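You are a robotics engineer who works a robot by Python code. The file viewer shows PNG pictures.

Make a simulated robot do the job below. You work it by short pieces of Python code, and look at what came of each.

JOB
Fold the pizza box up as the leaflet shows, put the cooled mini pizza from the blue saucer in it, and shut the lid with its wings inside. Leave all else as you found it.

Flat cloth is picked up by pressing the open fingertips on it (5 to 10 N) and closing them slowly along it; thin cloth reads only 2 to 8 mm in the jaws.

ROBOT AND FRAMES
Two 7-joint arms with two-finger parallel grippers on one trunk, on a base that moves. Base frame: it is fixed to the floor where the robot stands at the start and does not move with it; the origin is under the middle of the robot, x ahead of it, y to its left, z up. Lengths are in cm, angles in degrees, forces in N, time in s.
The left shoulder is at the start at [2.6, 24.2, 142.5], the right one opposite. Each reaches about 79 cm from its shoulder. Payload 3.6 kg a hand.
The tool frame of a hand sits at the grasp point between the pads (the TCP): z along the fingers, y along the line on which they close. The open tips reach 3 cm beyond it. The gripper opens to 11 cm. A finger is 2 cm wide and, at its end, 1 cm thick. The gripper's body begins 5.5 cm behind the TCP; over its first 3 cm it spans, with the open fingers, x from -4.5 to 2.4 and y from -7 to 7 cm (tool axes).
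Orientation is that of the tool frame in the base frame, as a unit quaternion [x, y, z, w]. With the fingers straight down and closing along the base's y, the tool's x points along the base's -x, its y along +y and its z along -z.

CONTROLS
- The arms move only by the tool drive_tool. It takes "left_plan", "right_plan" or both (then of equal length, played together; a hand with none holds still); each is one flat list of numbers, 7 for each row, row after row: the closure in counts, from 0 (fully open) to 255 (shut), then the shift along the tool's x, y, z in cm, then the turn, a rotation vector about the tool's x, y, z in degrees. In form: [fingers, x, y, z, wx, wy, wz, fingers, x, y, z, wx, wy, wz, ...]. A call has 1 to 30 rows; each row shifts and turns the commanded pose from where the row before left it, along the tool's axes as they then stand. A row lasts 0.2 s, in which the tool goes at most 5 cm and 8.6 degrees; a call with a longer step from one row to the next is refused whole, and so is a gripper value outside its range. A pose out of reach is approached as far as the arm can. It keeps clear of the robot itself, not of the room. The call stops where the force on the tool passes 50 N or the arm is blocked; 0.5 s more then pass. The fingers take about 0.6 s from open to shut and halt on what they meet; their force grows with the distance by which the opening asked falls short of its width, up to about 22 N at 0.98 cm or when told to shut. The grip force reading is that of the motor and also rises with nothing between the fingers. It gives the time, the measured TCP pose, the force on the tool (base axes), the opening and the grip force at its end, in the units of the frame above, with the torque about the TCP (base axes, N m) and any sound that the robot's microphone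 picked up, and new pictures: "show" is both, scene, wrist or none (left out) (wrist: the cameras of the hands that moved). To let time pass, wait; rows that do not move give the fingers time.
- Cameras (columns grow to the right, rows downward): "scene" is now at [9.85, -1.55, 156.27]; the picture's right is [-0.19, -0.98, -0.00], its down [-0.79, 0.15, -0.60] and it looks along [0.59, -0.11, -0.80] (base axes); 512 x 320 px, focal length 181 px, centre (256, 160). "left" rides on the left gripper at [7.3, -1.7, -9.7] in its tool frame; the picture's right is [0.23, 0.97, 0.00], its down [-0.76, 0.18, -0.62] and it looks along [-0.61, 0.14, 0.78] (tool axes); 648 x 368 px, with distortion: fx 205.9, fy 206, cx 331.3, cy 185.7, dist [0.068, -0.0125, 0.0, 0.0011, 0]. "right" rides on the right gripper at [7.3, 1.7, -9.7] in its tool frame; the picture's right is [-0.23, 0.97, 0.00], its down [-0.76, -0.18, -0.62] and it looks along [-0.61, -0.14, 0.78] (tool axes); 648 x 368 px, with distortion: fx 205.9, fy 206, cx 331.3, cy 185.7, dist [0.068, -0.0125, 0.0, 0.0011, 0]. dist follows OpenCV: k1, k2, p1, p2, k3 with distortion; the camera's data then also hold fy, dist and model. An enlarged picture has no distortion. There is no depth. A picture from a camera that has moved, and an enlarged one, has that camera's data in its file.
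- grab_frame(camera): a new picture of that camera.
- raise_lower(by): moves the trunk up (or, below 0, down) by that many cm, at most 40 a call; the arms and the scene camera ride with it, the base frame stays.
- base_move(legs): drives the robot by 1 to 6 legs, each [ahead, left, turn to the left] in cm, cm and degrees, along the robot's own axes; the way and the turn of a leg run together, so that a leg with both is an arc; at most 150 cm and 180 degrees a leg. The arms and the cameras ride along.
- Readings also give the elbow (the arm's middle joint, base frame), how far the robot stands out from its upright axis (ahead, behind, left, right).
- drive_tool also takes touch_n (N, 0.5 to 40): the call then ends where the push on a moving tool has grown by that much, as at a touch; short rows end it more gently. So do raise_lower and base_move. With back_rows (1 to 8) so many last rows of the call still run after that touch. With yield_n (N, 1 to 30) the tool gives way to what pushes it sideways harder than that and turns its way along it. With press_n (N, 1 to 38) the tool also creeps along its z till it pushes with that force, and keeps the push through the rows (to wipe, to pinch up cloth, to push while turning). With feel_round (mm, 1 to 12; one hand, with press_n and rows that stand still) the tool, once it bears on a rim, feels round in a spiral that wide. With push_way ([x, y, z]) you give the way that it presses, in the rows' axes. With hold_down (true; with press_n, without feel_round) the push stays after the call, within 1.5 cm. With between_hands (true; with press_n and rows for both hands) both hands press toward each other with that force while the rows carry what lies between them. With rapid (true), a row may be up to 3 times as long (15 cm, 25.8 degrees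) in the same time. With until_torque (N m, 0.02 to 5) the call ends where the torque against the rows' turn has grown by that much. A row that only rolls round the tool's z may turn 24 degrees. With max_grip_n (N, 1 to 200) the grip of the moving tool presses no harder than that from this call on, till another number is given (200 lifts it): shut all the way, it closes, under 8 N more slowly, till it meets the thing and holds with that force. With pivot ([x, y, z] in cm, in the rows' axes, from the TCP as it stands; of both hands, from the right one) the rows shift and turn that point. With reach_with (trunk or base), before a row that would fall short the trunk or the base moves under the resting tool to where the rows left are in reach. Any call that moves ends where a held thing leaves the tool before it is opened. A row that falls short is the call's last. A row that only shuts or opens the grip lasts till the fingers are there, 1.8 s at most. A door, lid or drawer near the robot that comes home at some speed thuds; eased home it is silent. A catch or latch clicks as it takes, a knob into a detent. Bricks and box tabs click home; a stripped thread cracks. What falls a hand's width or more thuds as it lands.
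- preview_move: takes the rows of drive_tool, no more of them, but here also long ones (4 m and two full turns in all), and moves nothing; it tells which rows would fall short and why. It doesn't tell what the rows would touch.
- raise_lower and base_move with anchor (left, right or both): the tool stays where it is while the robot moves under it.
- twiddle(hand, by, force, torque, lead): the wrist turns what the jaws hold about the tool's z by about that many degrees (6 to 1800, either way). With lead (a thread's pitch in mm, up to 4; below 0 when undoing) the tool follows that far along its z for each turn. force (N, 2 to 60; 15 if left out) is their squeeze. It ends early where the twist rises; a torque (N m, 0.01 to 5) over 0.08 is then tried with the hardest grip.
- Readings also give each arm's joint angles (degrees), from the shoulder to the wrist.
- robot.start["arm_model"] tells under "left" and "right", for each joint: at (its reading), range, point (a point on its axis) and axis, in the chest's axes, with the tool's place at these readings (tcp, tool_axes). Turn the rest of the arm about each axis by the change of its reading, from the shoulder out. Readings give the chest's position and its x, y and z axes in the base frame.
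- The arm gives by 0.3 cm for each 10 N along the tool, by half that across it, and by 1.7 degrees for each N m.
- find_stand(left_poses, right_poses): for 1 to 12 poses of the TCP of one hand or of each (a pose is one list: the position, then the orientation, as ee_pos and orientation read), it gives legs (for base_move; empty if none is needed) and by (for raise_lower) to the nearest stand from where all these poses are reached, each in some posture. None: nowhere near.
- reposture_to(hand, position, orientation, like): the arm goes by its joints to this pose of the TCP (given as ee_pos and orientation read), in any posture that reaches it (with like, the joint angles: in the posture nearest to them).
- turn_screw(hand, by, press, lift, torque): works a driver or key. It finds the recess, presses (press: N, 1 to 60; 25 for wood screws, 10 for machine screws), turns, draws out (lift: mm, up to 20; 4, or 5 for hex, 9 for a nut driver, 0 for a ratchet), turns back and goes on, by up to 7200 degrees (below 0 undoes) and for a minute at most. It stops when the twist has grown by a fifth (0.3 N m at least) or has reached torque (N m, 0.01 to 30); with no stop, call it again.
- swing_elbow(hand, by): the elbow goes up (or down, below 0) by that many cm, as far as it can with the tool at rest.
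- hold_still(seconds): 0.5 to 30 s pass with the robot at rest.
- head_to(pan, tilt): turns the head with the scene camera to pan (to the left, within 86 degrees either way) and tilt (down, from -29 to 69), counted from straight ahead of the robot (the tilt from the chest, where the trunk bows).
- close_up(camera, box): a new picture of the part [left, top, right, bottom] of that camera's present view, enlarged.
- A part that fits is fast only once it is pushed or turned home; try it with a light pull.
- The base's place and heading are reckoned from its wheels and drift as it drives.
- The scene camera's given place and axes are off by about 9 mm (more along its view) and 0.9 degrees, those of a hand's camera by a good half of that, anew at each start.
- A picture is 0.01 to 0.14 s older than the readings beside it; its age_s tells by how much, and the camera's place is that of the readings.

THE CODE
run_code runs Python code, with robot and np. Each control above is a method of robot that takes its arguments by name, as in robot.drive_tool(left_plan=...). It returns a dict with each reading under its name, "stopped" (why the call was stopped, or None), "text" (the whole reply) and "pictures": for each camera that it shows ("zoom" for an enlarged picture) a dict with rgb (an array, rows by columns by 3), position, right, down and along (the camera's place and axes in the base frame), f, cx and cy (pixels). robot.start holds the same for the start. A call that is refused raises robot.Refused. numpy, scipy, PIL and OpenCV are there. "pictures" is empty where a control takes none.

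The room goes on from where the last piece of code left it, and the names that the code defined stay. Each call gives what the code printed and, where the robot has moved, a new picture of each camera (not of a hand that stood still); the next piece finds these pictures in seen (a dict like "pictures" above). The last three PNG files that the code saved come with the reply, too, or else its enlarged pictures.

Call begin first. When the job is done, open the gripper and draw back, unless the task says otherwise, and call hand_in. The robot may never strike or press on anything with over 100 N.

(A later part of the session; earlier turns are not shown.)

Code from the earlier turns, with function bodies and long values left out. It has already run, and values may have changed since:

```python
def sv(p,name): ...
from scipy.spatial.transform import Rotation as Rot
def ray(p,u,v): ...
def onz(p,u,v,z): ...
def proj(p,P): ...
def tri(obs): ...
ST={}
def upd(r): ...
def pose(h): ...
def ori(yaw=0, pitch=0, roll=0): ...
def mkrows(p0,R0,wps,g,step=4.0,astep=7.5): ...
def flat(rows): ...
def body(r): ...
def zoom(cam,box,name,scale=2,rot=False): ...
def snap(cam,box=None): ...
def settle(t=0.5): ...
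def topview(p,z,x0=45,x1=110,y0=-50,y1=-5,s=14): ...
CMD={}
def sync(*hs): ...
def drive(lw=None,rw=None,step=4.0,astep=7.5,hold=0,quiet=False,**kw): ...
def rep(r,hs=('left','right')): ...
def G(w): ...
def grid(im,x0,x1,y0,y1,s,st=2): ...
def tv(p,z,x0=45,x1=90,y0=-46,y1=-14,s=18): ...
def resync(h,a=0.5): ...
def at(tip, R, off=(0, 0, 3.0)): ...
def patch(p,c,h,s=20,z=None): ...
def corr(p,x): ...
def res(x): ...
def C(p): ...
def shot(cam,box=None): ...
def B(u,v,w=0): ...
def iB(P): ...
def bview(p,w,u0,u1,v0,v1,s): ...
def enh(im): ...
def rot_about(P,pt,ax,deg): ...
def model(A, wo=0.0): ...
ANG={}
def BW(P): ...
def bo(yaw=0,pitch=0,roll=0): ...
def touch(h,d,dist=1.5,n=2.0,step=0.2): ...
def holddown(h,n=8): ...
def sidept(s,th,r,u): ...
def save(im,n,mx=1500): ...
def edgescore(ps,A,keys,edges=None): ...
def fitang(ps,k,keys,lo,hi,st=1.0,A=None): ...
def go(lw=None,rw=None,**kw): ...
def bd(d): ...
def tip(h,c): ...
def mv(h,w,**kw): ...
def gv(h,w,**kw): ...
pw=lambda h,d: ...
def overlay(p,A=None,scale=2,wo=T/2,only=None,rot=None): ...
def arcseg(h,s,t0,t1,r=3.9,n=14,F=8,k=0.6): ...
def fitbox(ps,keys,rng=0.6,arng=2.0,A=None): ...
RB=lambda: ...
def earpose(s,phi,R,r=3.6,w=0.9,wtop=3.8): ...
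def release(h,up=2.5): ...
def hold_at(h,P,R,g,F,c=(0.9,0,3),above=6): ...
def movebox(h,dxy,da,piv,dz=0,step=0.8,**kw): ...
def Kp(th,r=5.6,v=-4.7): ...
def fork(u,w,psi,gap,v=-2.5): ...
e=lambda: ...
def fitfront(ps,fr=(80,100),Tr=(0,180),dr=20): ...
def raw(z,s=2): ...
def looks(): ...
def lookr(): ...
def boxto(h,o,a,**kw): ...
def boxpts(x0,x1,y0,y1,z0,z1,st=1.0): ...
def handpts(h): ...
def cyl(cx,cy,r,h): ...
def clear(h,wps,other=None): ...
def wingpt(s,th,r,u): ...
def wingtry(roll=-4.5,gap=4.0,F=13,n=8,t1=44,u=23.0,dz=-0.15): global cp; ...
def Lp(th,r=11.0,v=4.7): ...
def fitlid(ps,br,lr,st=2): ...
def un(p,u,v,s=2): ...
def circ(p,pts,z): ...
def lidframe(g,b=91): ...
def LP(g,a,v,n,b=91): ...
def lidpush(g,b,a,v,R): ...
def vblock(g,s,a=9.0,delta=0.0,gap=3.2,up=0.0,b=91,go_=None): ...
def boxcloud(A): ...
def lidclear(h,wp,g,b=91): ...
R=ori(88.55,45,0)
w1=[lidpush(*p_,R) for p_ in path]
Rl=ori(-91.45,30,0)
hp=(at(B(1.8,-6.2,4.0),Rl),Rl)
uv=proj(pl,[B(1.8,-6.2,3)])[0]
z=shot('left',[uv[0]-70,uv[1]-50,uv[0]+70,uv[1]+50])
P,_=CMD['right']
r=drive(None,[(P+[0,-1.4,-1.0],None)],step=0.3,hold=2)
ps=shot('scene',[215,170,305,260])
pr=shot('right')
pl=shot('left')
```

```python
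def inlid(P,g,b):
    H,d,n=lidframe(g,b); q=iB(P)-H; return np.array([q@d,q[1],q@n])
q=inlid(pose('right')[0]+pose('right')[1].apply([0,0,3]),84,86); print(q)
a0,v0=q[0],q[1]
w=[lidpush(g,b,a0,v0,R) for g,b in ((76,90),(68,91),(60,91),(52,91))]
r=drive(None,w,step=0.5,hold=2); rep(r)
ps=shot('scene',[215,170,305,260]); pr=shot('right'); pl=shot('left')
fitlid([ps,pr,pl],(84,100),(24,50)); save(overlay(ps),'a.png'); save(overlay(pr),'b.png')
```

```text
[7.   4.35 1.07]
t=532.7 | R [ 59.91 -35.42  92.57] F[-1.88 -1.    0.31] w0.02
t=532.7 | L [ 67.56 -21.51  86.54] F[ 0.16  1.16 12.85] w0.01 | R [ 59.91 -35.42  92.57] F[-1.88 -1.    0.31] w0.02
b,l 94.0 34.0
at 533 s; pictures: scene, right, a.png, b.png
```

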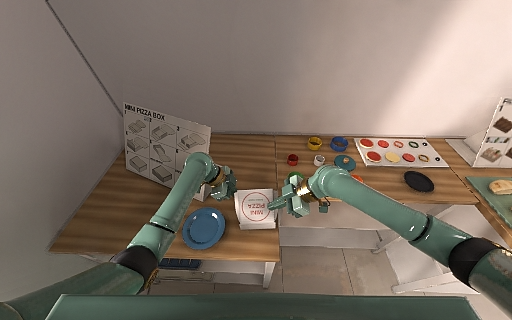

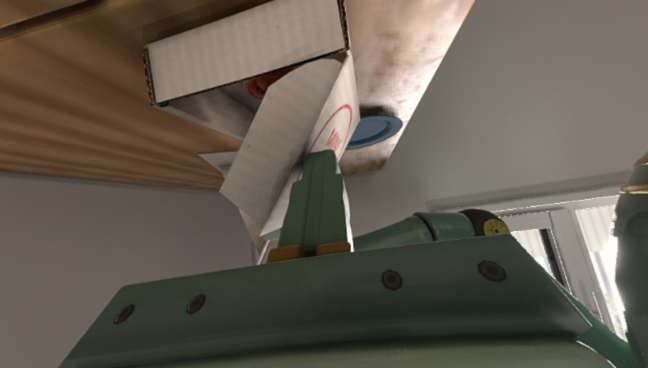

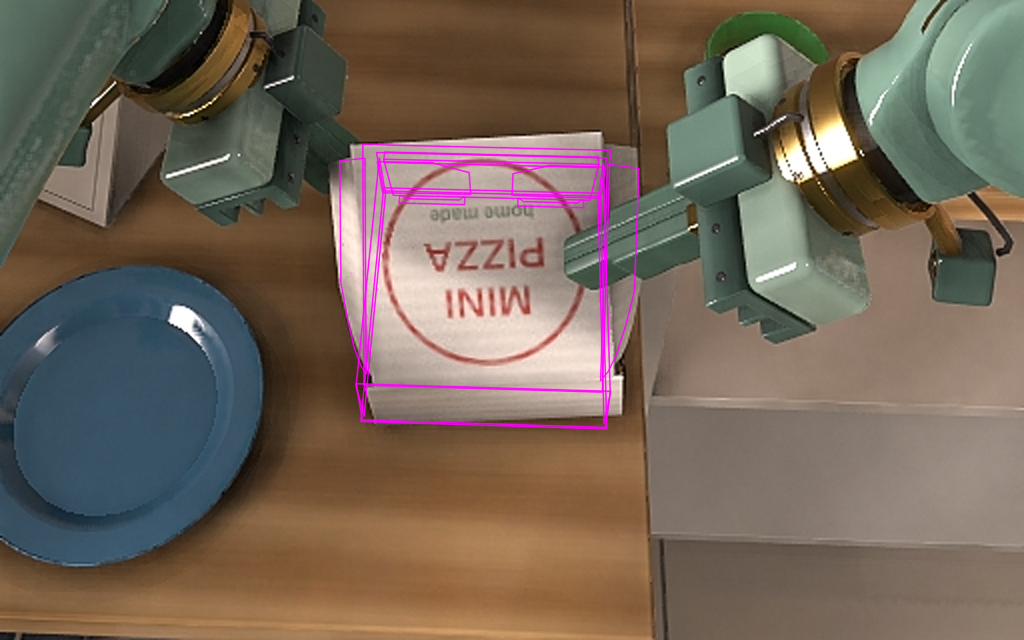

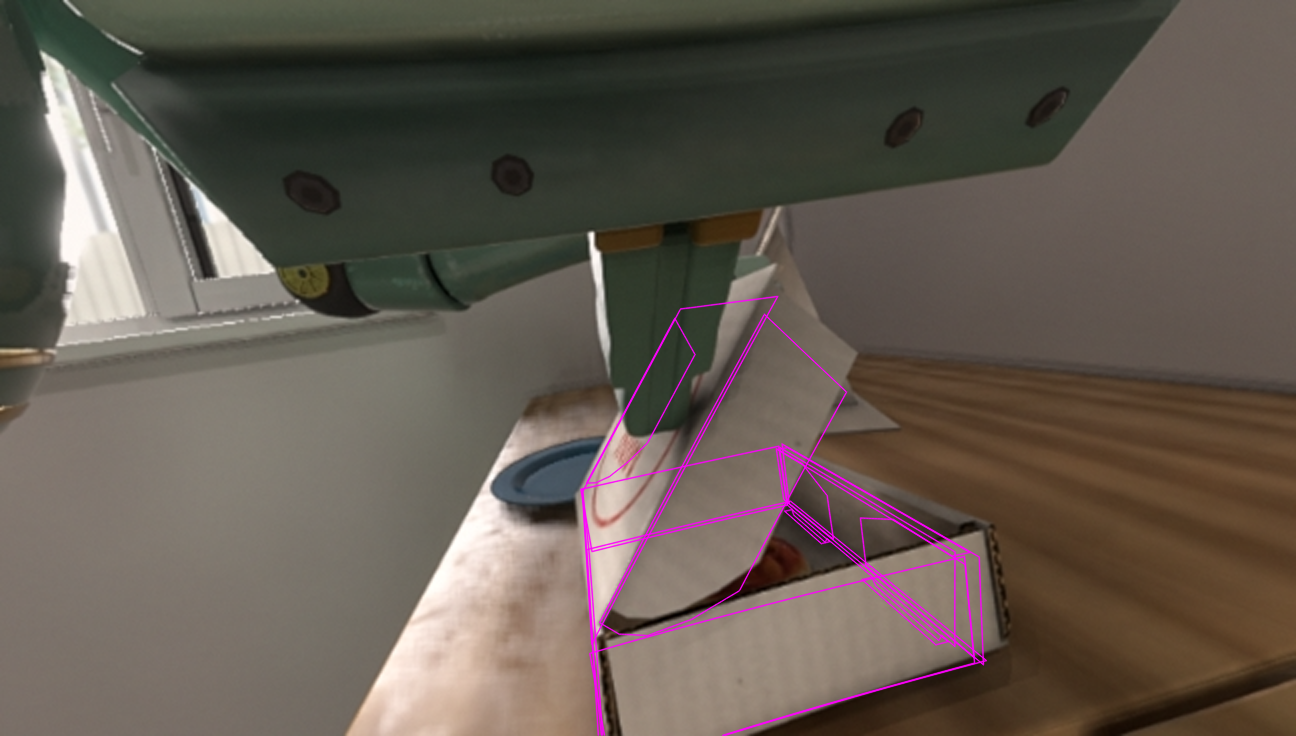

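```python
P,_=CMD['right']
r=drive(None,[(P+[-0.3,-0.3,-0.8],None)],step=0.25,hold=3); rep(r)
ps=shot('scene',[215,170,305,260]); pr=shot('right'); pl=shot('left')
ANG.update(b=90,l=34)
def refit(ps,lr,rng=1.0,ar=4):
    for it in range(2):
        fitbox(ps,['b','l','sL','sR','f','t','wL','wR'] if it else ['b','sL','sR','f','t'],rng,ar); rng,ar=0.3,1
        fitlid(ps,(86,96),lr,2)
refit([ps,pr,pl],(24,46)); save(overlay(ps),'a.png'); save(overlay(pr),'b.png')
```

```text
t=534.2 | R [ 59.7  -35.78  91.79] F[-0.88  0.06  1.74] w0.02
t=534.2 | L [ 67.56 -21.55  86.48] F[-0.2  -0.85 13.03] w0.01 | R [ 59.7  -35.78  91.79] F[-0.88  0.06  1.74] w0.02
box shift [ 0.44 -0.4   3.2 ] {'o': array([ 69.51, -29.35,  80.15]), 'a': np.float64(181.7513)}
b,l 90.0 38.0
box shift [ 0.   -0.02  0.  ] {'o': array([ 69.51, -29.37,  80.15]), 'a': np.float64(181.7513)}
b,l 90.0 38.0
at 534 s; pictures: scene, right, a.png, b.png
```

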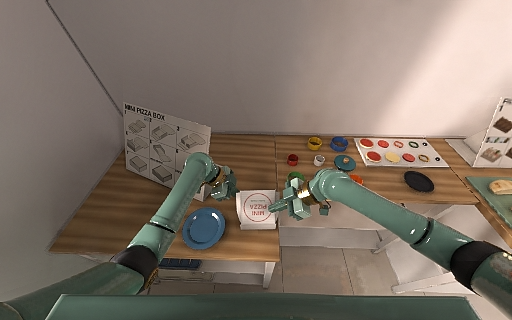

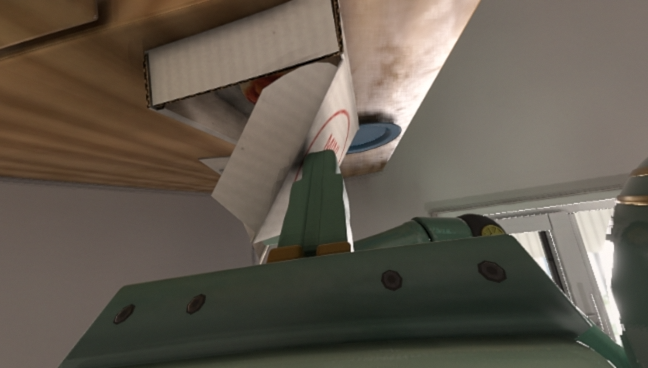

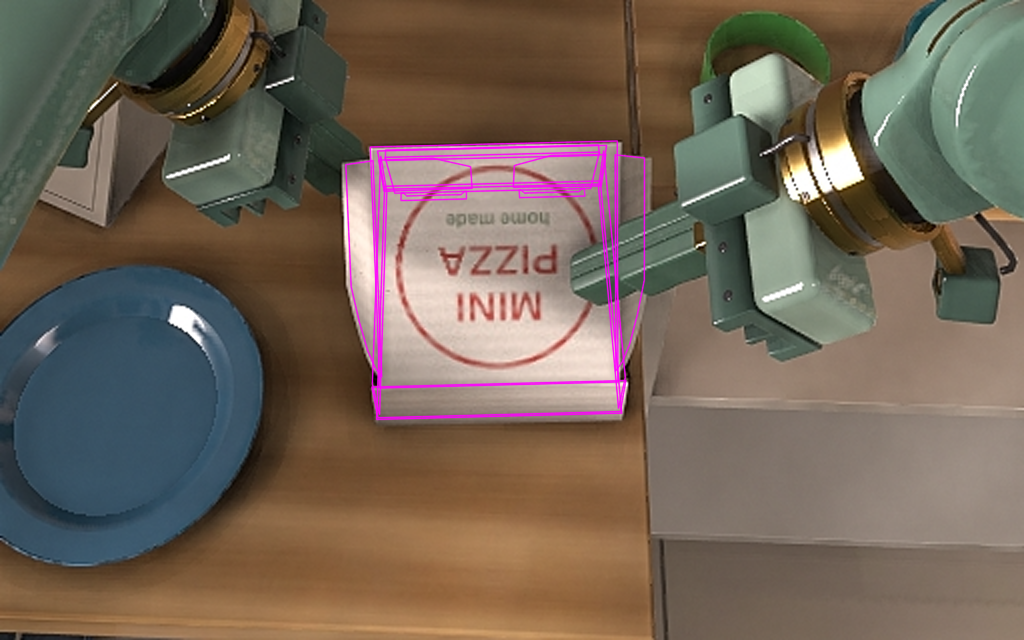

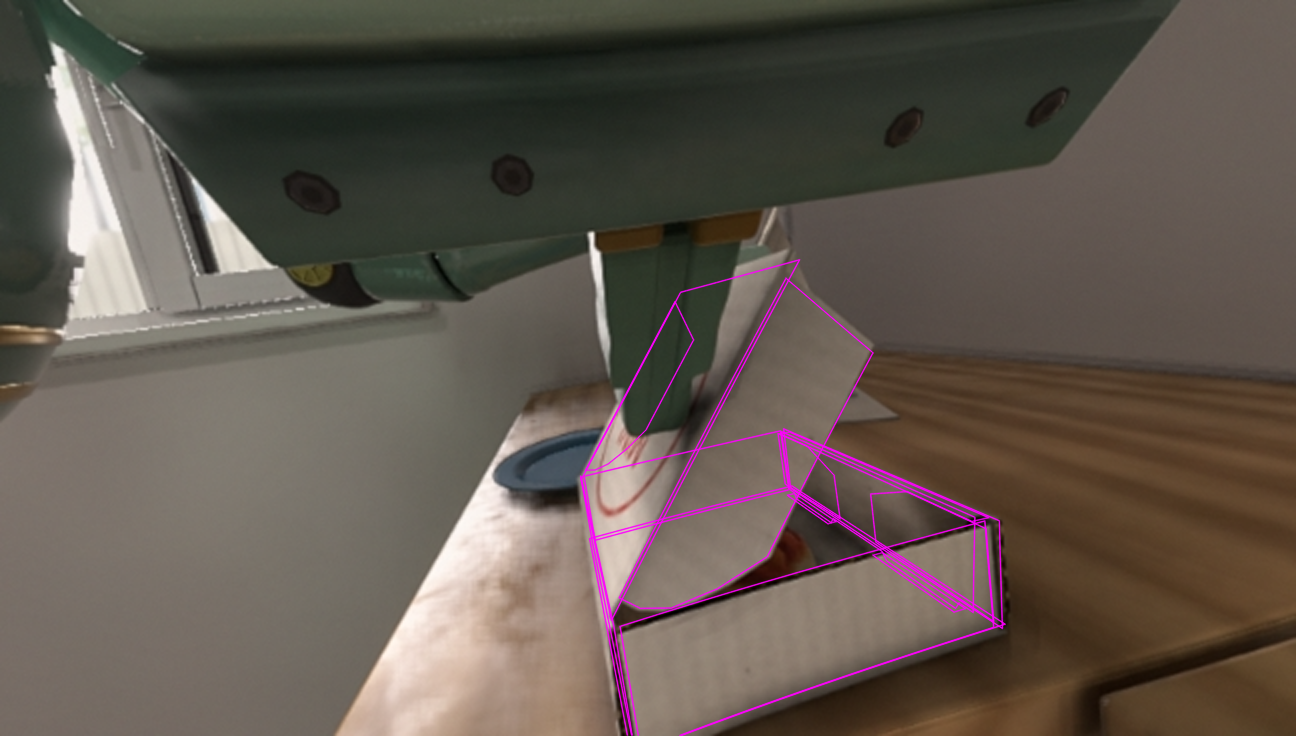

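```python
def interp(w0,wps,n=6):
    out=[];P0,R0=w0[0],w0[1]
    for wp in wps:
        P1,R1=np.array(wp[0],float),wp[1] if wp[1] is not None else R0
        rv=(R0.inv()*R1).as_rotvec(); out+=[(P0+(P1-P0)*k/n,R0*Rot.from_rotvec(rv*k/n)) for k in range(1,n+1)]; P0,R0=P1,R1
    return out
sync('left'); P,Rq=CMD['left']
r=drive([(P+[0,0.3,1.7],None)],None,step=0.25,hold=3); rep(r); sync('left')
ps=shot('scene',[215,170,305,260]); pr=shot('right'); pl=shot('left')
refit([ps,pr,pl],(24,46)); save(overlay(ps),'a.png')
P,Rq=CMD['left']
wl=[(P+[-2,4,2.5],Rq),vblock(52,-1,delta=4.5,up=2)]
I=interp((P,Rq),wl); clear('left',I); print([lidclear('left',w,52,90) for w in I])
```

```text
!! left off by 0.73
t=536.3 | L [ 67.31 -21.28  87.5 ] F[ 0.09 -0.22 -0.05] w0.01
t=536.3 | L [ 67.31 -21.28  87.5 ] F[ 0.09 -0.22 -0.05] w0.01 | R [ 59.65 -35.74  91.69] F[-0.38 -0.14  1.36] w0.02
box shift [ 0.11 -0.04  0.  ] {'o': array([ 69.62, -29.41,  80.15]), 'a': np.float64(181.7513)}
b,l 92.0 34.0
box shift [-0.01  0.02 -0.3 ] {'o': array([ 69.61, -29.42,  80.15]), 'a': np.float64(181.45129999999997)}
b,l 92.0 34.0
left {'saucer': 6.3, 'leaf': 2.1}
[2.4, 3.2, 4.0, 4.7, 5.5, 6.3, 7.1, 8.0, 8.9, 9.8, 10.8, 11.6]
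at 536 s; pictures: scene, left, a.png
```

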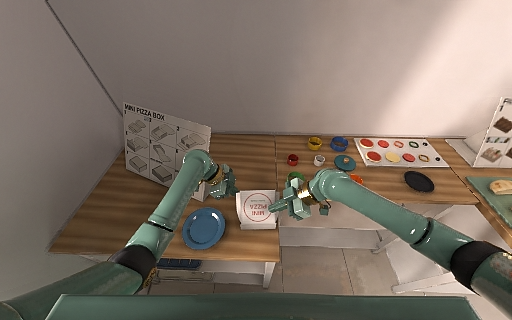

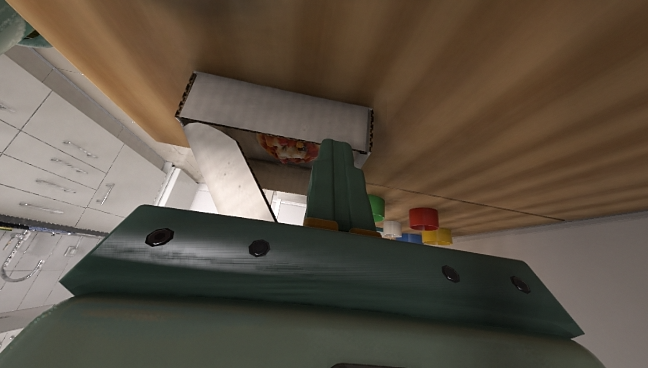

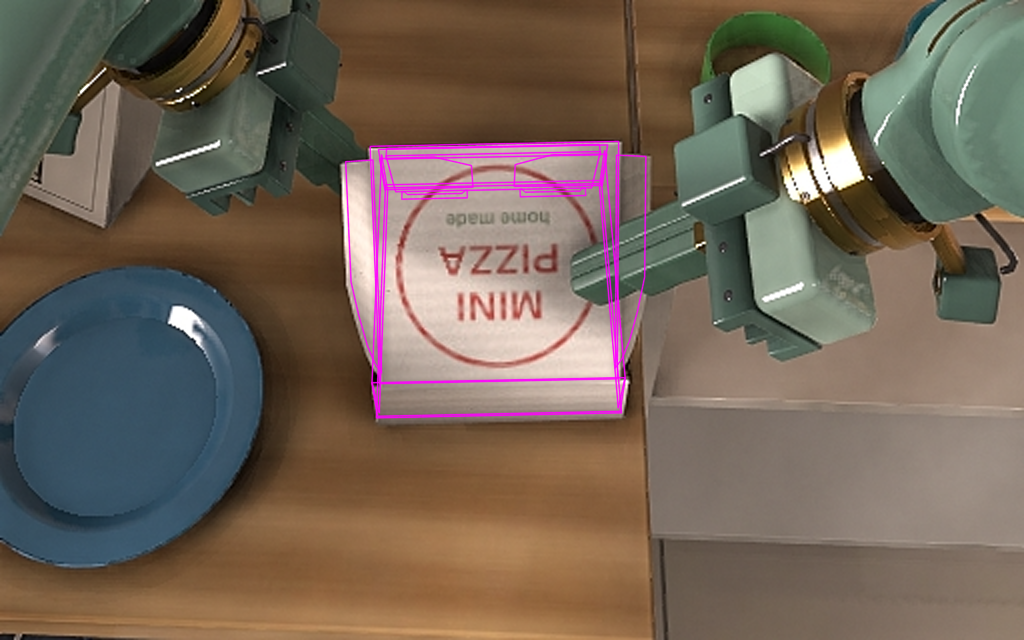

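```python
g=54
wl=[(P+[-2.5,3.5,2.5],Rq),vblock(g,-1,delta=4.5,up=2,b=92)]
go(wl,None,step=2,hold=1)
go([vblock(g,-1,delta=2.0,up=1.0,b=92)],None,step=1,hold=2)
def vtips(h,g,b):
    P,R=pose(h); w=ST[h+'_width']/2; return [inlid(P+R.apply([0,s*w,3]),g,b) for s in (1,-1)]
print(vtips('left',g,92))
ps=shot('scene',[215,170,305,260]); pr=shot('right'); pl=shot('left')
refit([ps,pr,pl],(26,44),0.3,1); save(overlay(ps),'a.png'); save(overlay(pl),'b.png')
```

```text
t=539.3 | L [ 59.81 -18.4   93.37] F[ 0.8 -0.1  0.4] w3.2
t=540.4 | L [ 60.5  -20.84  92.79] F[ 0.16 -0.24  0.39] w3.2
[array([ 9.03, -7.81, -1.06]), array([ 9.  , -5.55,  1.21])]
box shift [0.03 0.   0.8 ] {'o': array([ 69.64, -29.34,  80.15]), 'a': np.float64(182.2513)}
b,l 94.0 30.0
box shift [-0.03 -0.01  0.  ] {'o': array([ 69.6 , -29.35,  80.15]), 'a': np.float64(182.2513)}
b,l 92.0 34.0
at 540 s; pictures: scene, left, a.png, b.png
```

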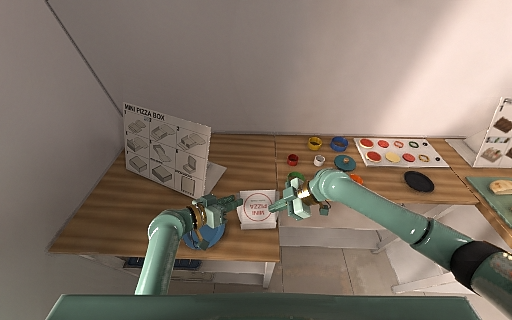

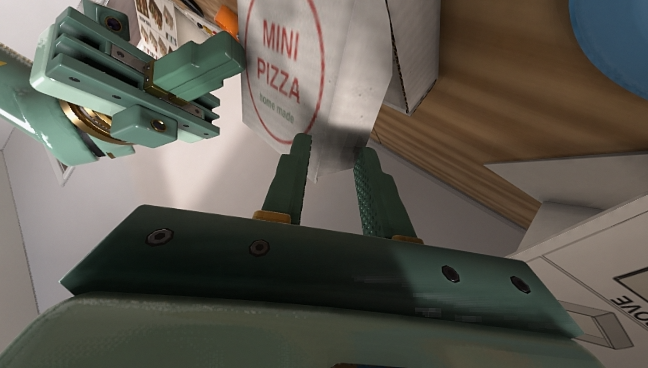

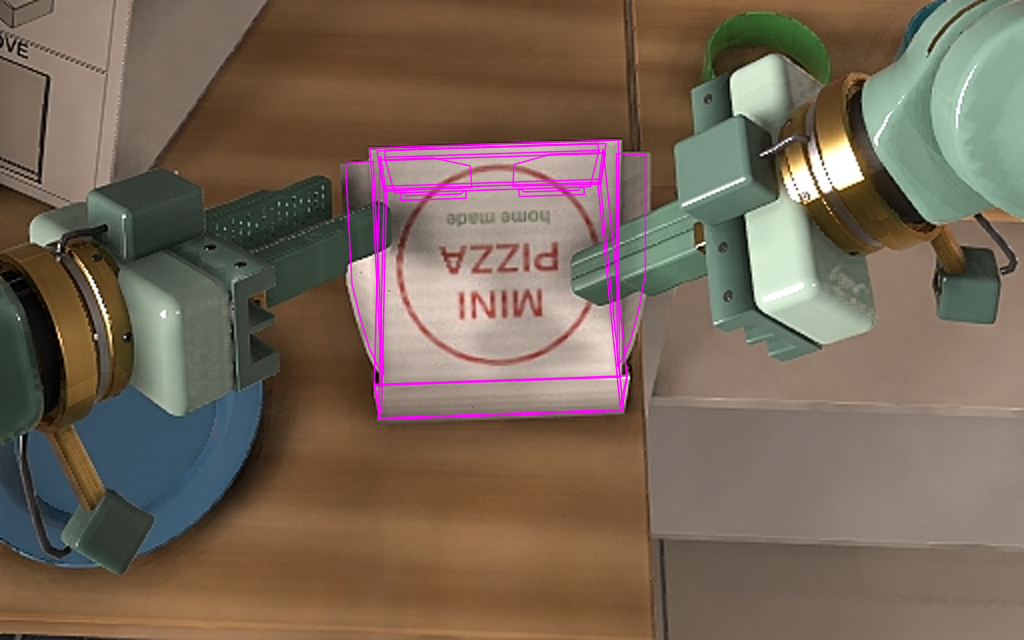

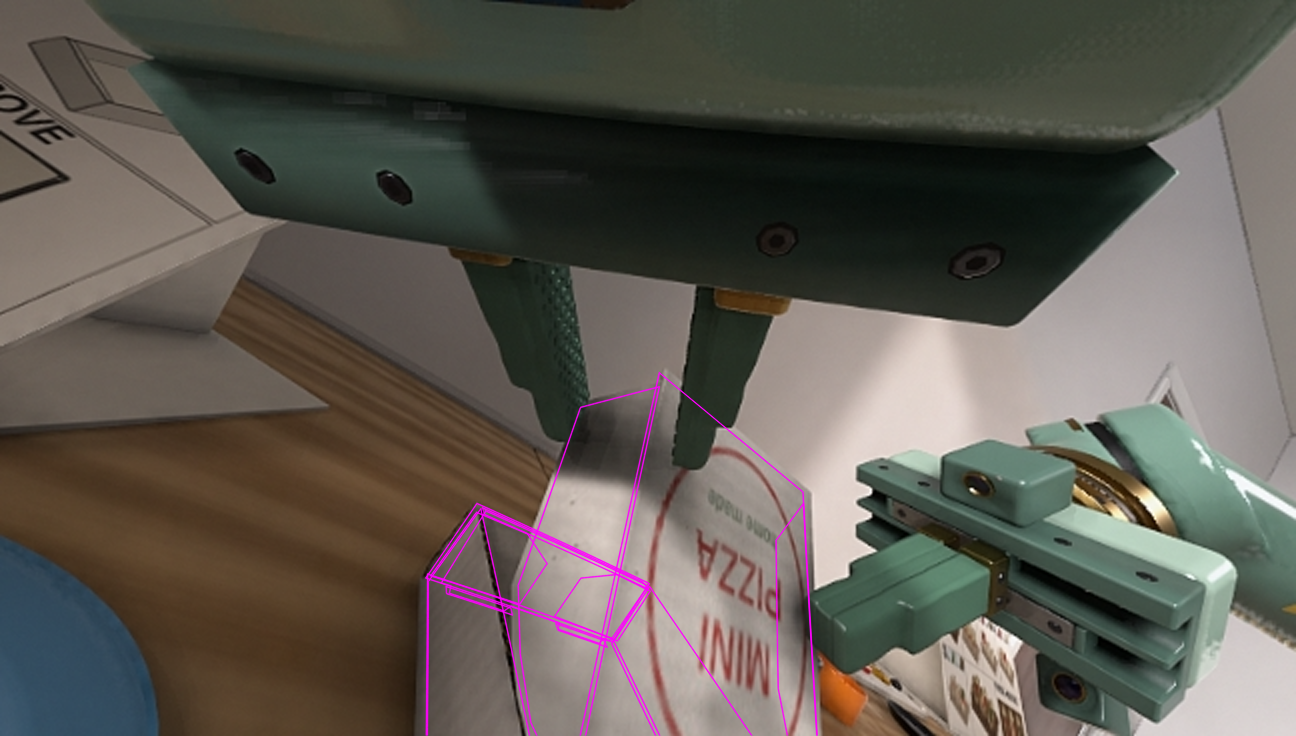

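```python
go([vblock(g,-1,delta=1.55,up=0.4,b=92)],None,step=0.4,hold=1)
r=drive([vblock(53,-1,delta=1.5,up=-0.1,b=92)],None,step=0.2,hold=3); rep(r); print(vtips('left',g,92))
sync('right'); P,Rq=CMD['right']; H,d_,n_=lidframe(53,92); nW=bd(n_)
r=drive(None,[(P+nW*1.0,None)],step=0.2,hold=3); rep(r)
ps=shot('scene',[215,170,305,260]); pr=shot('right'); pl=shot('left')
refit([ps,pr,pl],(26,44),0.5,2); save(overlay(ps),'a.png'); save(overlay(pl),'b.png')
```

```text
t=541.1 | L [ 60.87 -21.45  92.38] F[0.6 0.3 0.1] w3.2
t=542.6 | L [ 61.52 -21.14  91.92] F[-0.31 -0.31  0.61] w3.22
t=542.6 | L [ 61.52 -21.14  91.92] F[-0.31 -0.31  0.61] w3.22 | R [ 59.65 -35.73  91.65] F[-0.12 -0.31  0.12] w0.02
[array([ 8.94, -7.54, -2.49]), array([ 8.97, -5.26, -0.22])]
t=544.9 | R [ 58.81 -35.58  92.28] F[0.09 0.06 0.05] w0.02
t=544.9 | L [ 61.52 -21.15  91.92] F[-0.42  0.44  0.42] w3.22 | R [ 58.81 -35.58  92.28] F[0.09 0.06 0.05] w0.02
box shift [ 0.33  0.22 -2.  ] {'o': array([ 69.94, -29.34,  80.15]), 'a': np.float64(180.2513)}
b,l 94.0 30.0
box shift [-0.01 -0.03 -0.2 ] {'o': array([ 69.93, -29.39,  80.15]), 'a': np.float64(180.0513)}
b,l 94.0 30.0
at 545 s; pictures: scene, right, left, a.png, b.png
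```

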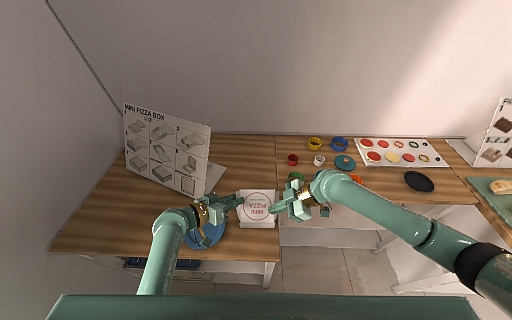

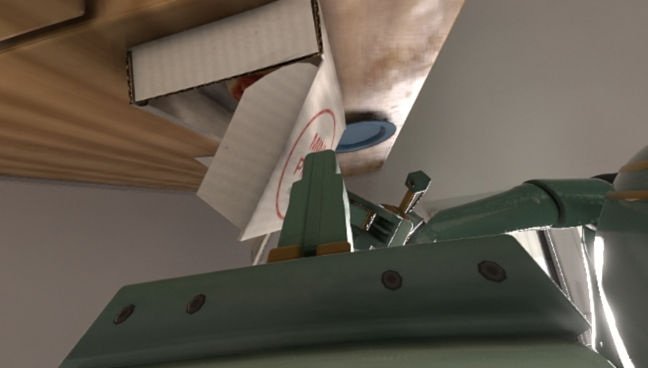

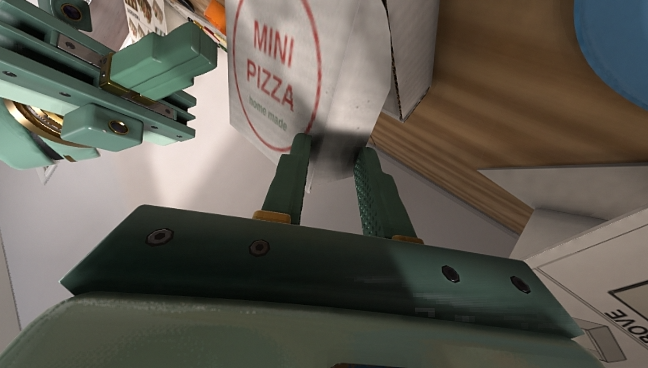

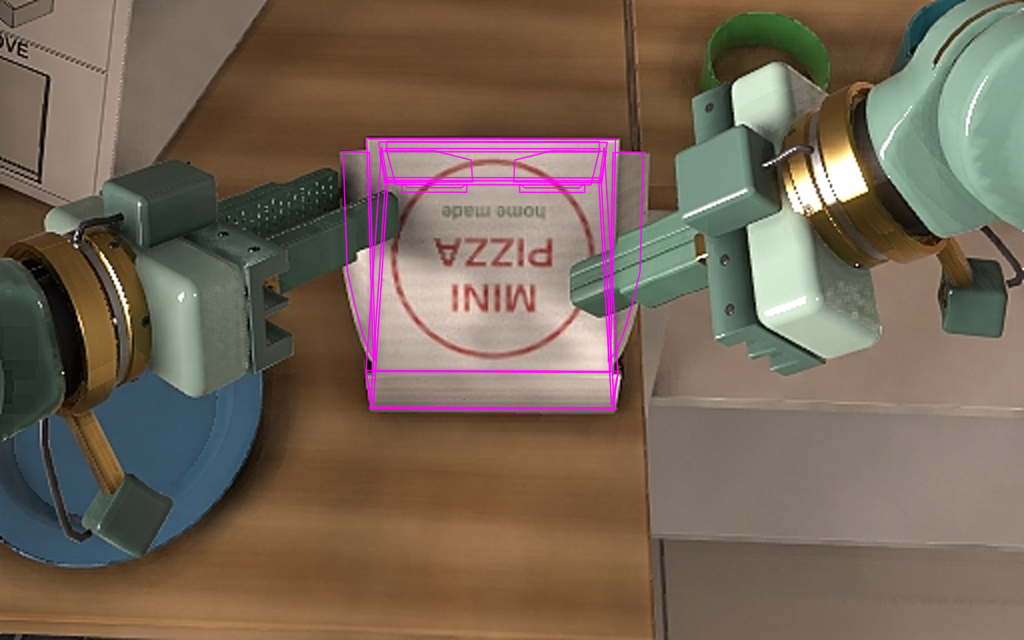

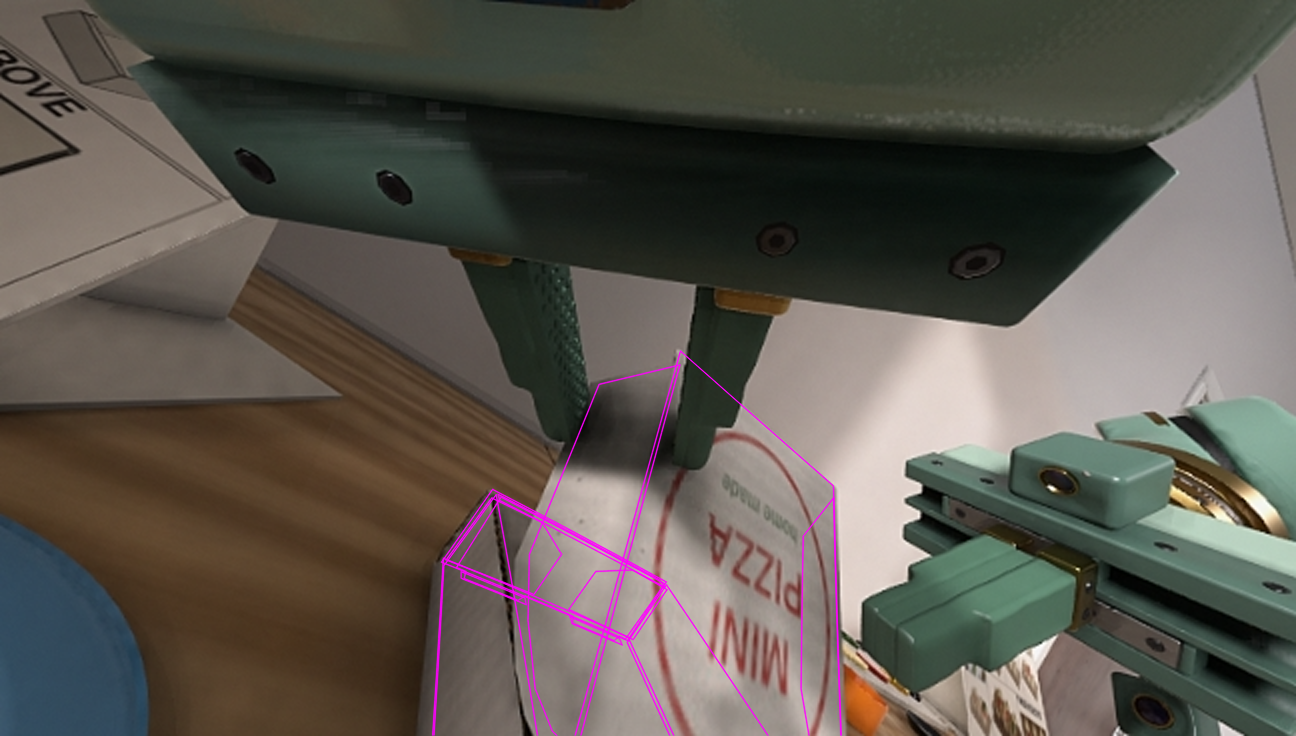

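```python
g,bb=56,94
print(vtips('left',g,bb)); aL=vtips('left',g,bb)[1][0]
sync('right'); P,Rq=CMD['right']
wr=[(P+nW*1.5+[0,-5,1],Rq),vblock(g,1,a=aL,delta=4.5,up=2,b=bb),vblock(g,1,a=aL,delta=2.0,up=1.0,b=bb)]
I=interp((P,Rq),wr+[vblock(g,1,a=aL,b=bb),vblock(20,1,a=aL,b=bb)]); clear('right',I)
print(robot.preview_move(right_plan=flat(mkrows(*CMD['right'],wr+[vblock(g,1,a=aL,b=bb),vblock(20,1,a=aL,b=bb)],255,step=30,astep=30)))['text'])
go(None,wr[:2],step=2,hold=1); go(None,wr[2:],step=1,hold=2); print(vtips('right',g,bb))
ps=shot('scene',[215,170,305,260]); pr=shot('right'); pl=shot('left')
refit([ps,pr,pl],(26,44),0.3,1); save(overlay(ps),'a.png'); save(overlay(pr),'b.png')
```

```text
[array([ 8.42, -7.37, -2.18]), array([ 8.59, -5.02,  0.02])]
right {'green': 6.8, 'zmin': 6.2}
every row is in reach
t=547.7 | R [ 59.87 -40.87  93.15] F[-0.4 -0.6  0.7] w3.19
t=548.8 | R [ 60.74 -38.26  92.43] F[0.18 0.82 0.14] w3.19
[array([8.53, 5.61, 1.06]), array([ 8.54,  7.87, -1.2 ])]
box shift [ 0.11 -0.07 -2.03] {'o': array([ 70.04, -29.67,  80.15]), 'a': np.float64(178.01796666666667)}
b,l 96.0 26.0
box shift [0.01 0.   0.17] {'o': array([ 70.05, -29.66,  80.15]), 'a': np.float64(178.18463333333332)}
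b,l 96.0 26.0
at 549 s; pictures: scene, right, a.png, b.png
```

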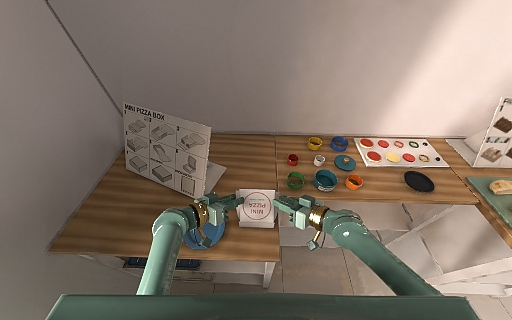

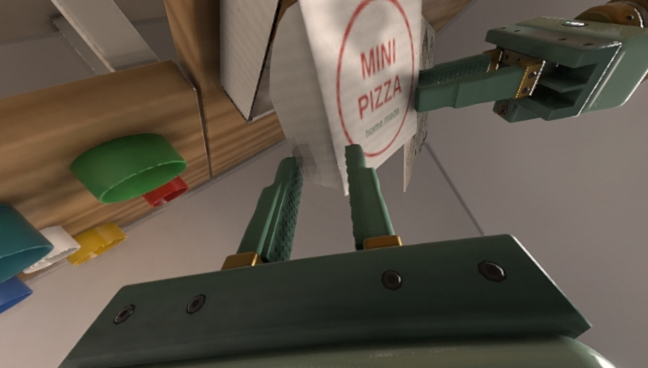

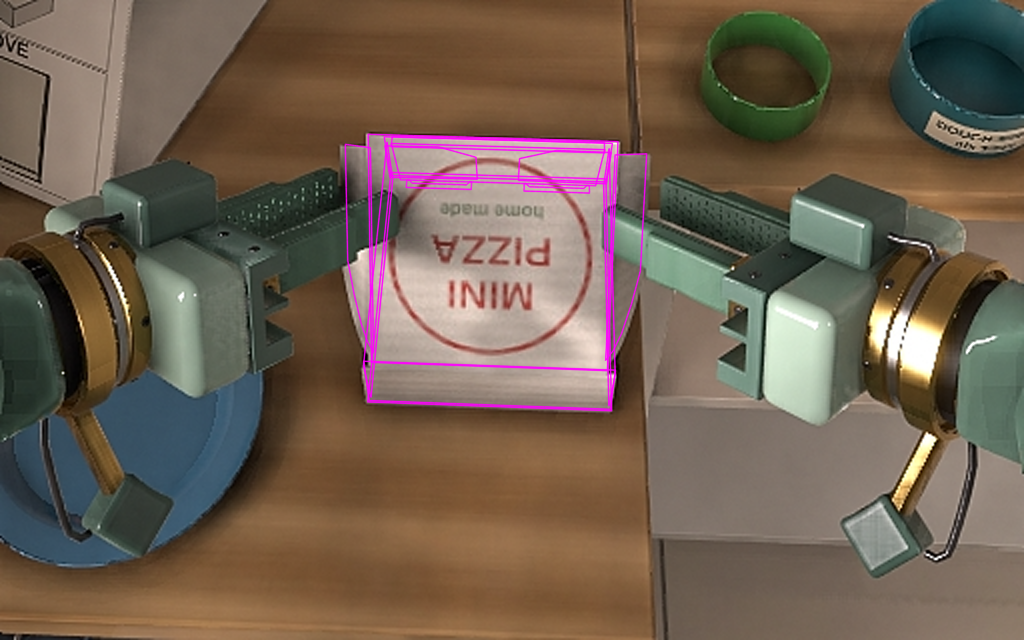

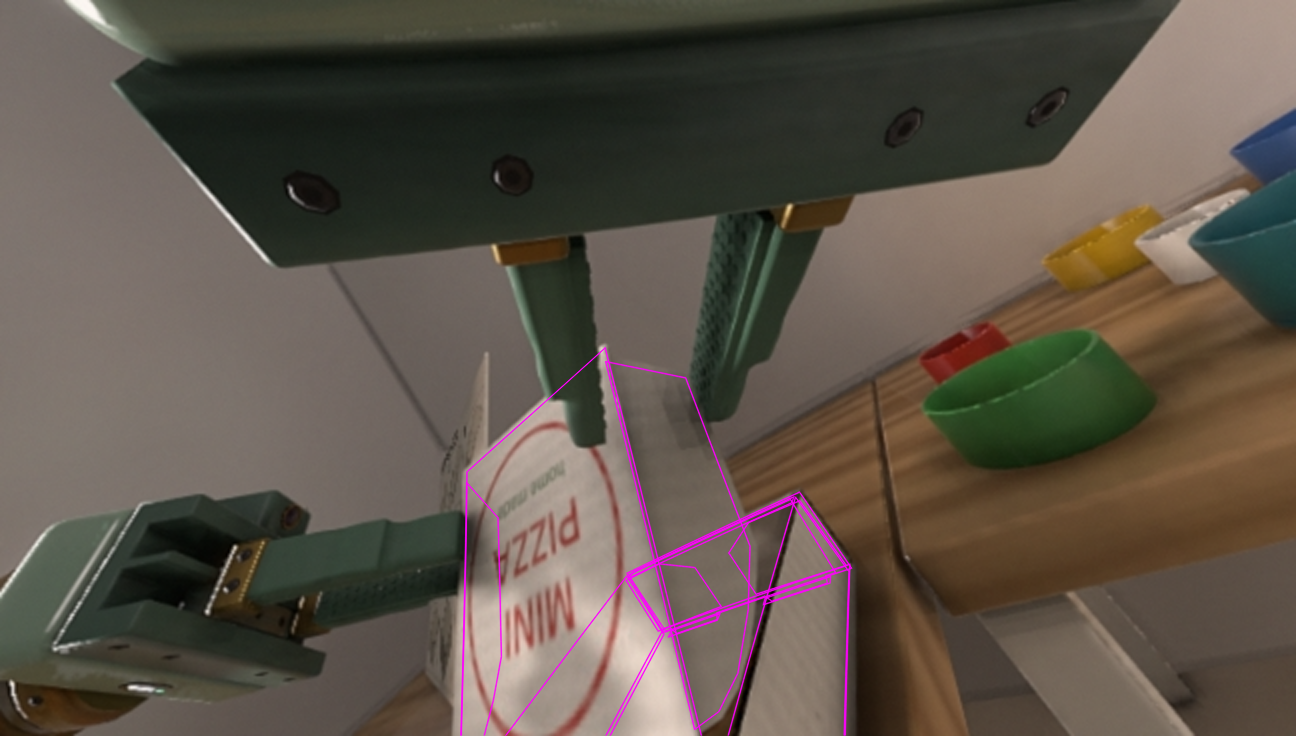

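```python
g,bb=56.5,94.5
vl=vtips('left',g,bb); print(vl); aL=vl[1][0]; upL=vl[1][2]-0.125
r=drive([vblock(g,-1,a=aL,delta=1.5,up=upL,b=bb)+(4,)],[vblock(g,1,a=aL,delta=1.5,up=0.0,b=bb)+(4,)],hold=0)
r=drive([vblock(g,-1,a=aL-0.1,delta=-0.2,up=upL,b=bb)+(8,)],[vblock(g,1,a=aL-0.1,delta=-0.2,up=0.0,b=bb)+(8,)],hold=2)
ps=shot('scene',[215,170,305,260]); pr=shot('right'); pl=shot('left')
ANG.update(wL=88,wR=88,b=94,l=30)
refit([ps,pr,pl],(22,44),0.5,2); print(fitang([ps,pr],'wL',['wL'],70,105),fitang([ps,pl],'wR',['wR'],70,105))
g2=180-ANG['b']-ANG['l']; print(vtips('left',g2,ANG['b']),vtips('right',g2,ANG['b']))
save(overlay(ps),'a.png'); save(np.hstack([overlay(pl,scale=1.5)[150:,150:800],overlay(pr,scale=1.5)[150:,150:800]]),'b.png')
```

```text
[array([ 8.19, -7.41, -1.9 ]), array([ 8.41, -5.03,  0.23])]
t=550.1 | L [ 61.59 -20.98  92.01] F[-1.4  0.5  0.4] w3.2 | R [ 61.36 -37.8   91.79] F[ 0.1 -0.3 -0.1] w3.2
t=552.2 | L [ 61.64 -22.5   91.95] F[ 0.45  4.37 -0.16] w3.28 | R [ 61.3  -36.13  91.66] F[-0.32 -4.69  0.55] w3.28
box shift [0.89 0.19 0.4 ] {'o': array([ 70.94, -29.43,  80.15]), 'a': np.float64(178.58463333333333)}
b,l 90.0 30.0
box shift [0.05 0.01 0.28] {'o': array([ 70.99, -29.39,  80.15]), 'a': np.float64(178.86796666666666)}
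b,l 90.0 30.0
80.0 83.0
[array([ 8.04, -5.73, -2.06]), array([ 8.18, -3.41,  0.27])] [array([7.92, 3.67, 0.12]), array([ 7.77,  6.02, -2.16])]
at 552 s; pictures: scene, right, left, a.png, b.png
```

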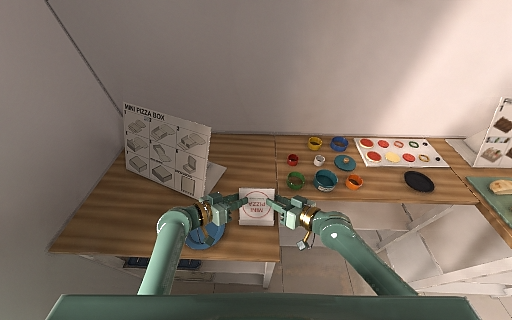

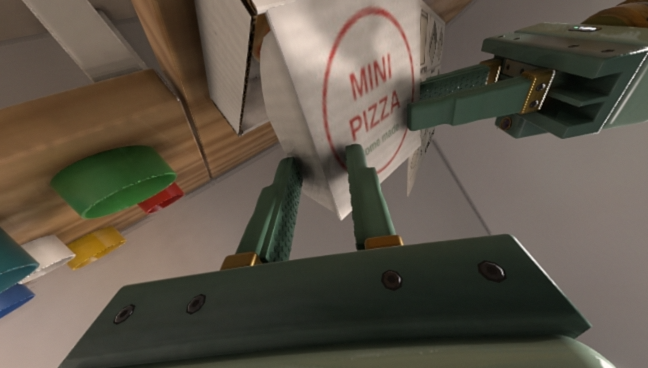

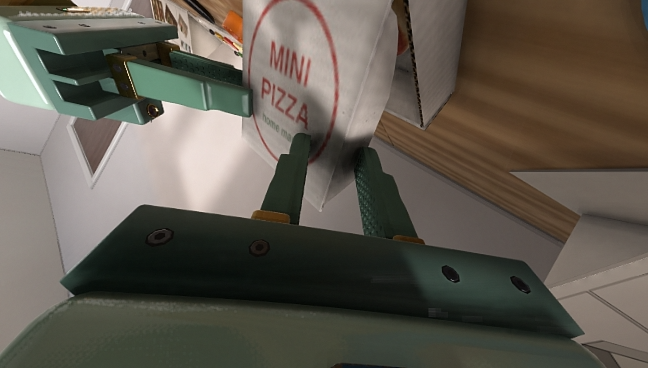

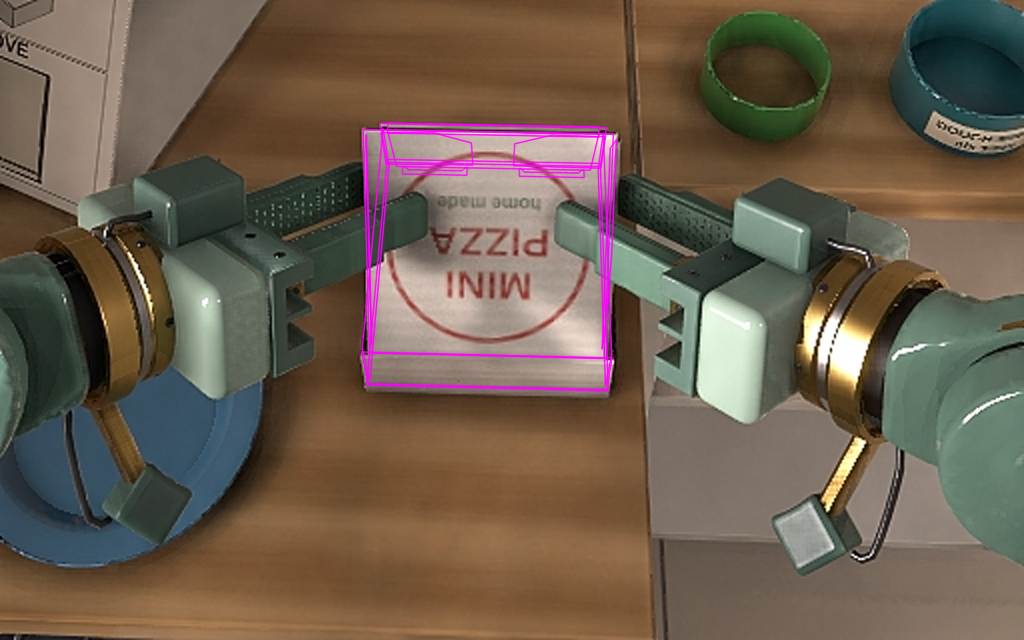

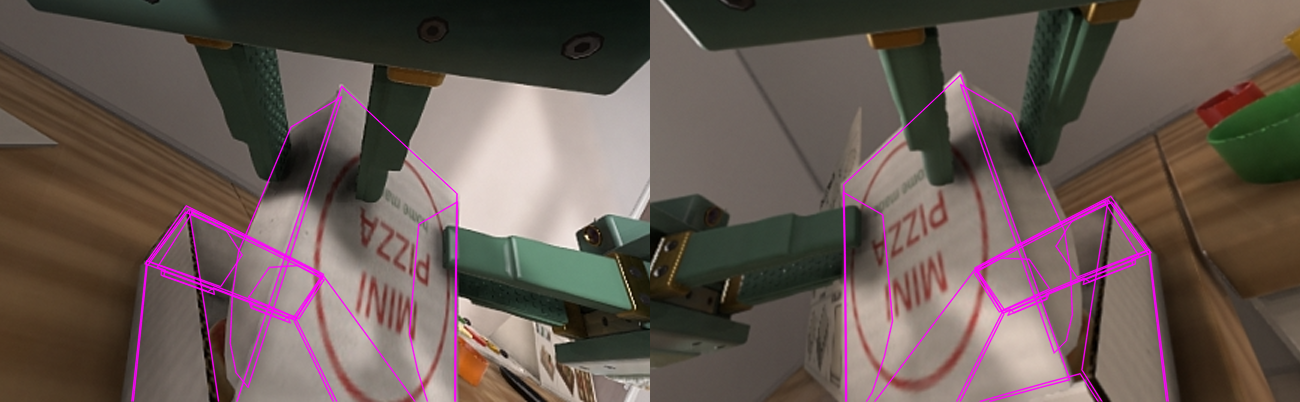

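```python
ANG.update(wL=90,wR=90); bb=91; g0=59.5
S0={h:(CMD[h][0].copy(),CMD[h][1]) for h in('left','right')}
def swing(h,g,sq=0.0,rotate=True,g_o=None):
    H,d,n=lidframe(g0,bb); Hw=B(*H); ax=bd([0,1,0]); Q=Rot.from_rotvec(-ax*np.radians(g0-g))
    P,R=S0[h]; s=1 if h=='right' else -1; tp=P+R.apply([0,0,3])
    Qo=Q if g_o is None else Rot.from_rotvec(-ax*np.radians(g0-g_o))
    tp=Hw+Q.apply(tp-Hw)-s*sq*ax; R2=Qo*R
    return (tp-R2.apply([0,0,3]),R2)
print(swing('left',47)[0],swing('right',47)[0],S0['left'][0])
r=drive([swing('left',g0,0.2)+(None,2)]+[swing('left',t,0.2)+(None,2) for t in (56,53,50,47)],[swing('right',g0,0.2)+(None,2)]+[swing('right',t,0.2)+(None,2) for t in (56,53,50,47)],hold=2)
def corners():
    ims=[]
    for h,s in (('left',-1),('right',1)):
        p=shot(h); uv=proj(p,[B(9.5,s*6,4.0)])[0]; z=shot(h,[uv[0]-54,max(0,uv[1]-55),uv[0]+54,max(0,uv[1]-55)+100]); ims.append(raw(z,1.15))
    m=min(i.shape[0] for i in ims); save(np.hstack([i[:m] for i in ims]),'b.png')
corners()
ps=shot('scene',[215,170,305,260]); pr=shot('right'); pl=shot('left'); ANG['l']=42
refit([ps,pr,pl],(34,52),0.4,1); save(overlay(ps),'a.png')
```

```text
[ 63.17 -22.78  90.97] [ 62.82 -36.05  90.94] [ 61.6  -22.74  91.8 ]
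t=554.8 | L [ 63.06 -22.92  91.02] F[0.56 3.38 1.03] w3.27 | R [ 62.75 -35.91  91.01] F[-0.57 -3.7   0.  ] w3.29
box shift [-0.33  0.1   1.  ] {'o': array([ 70.66, -29.18,  80.15]), 'a': np.float64(179.86796666666666)}
b,l 94.0 38.0
box shift [ 0.   -0.02  0.  ] {'o': array([ 70.66, -29.2 ,  80.15]), 'a': np.float64(179.86796666666666)}
b,l 94.0 38.0
at 555 s; pictures: scene, right, left, b.png, a.png
```

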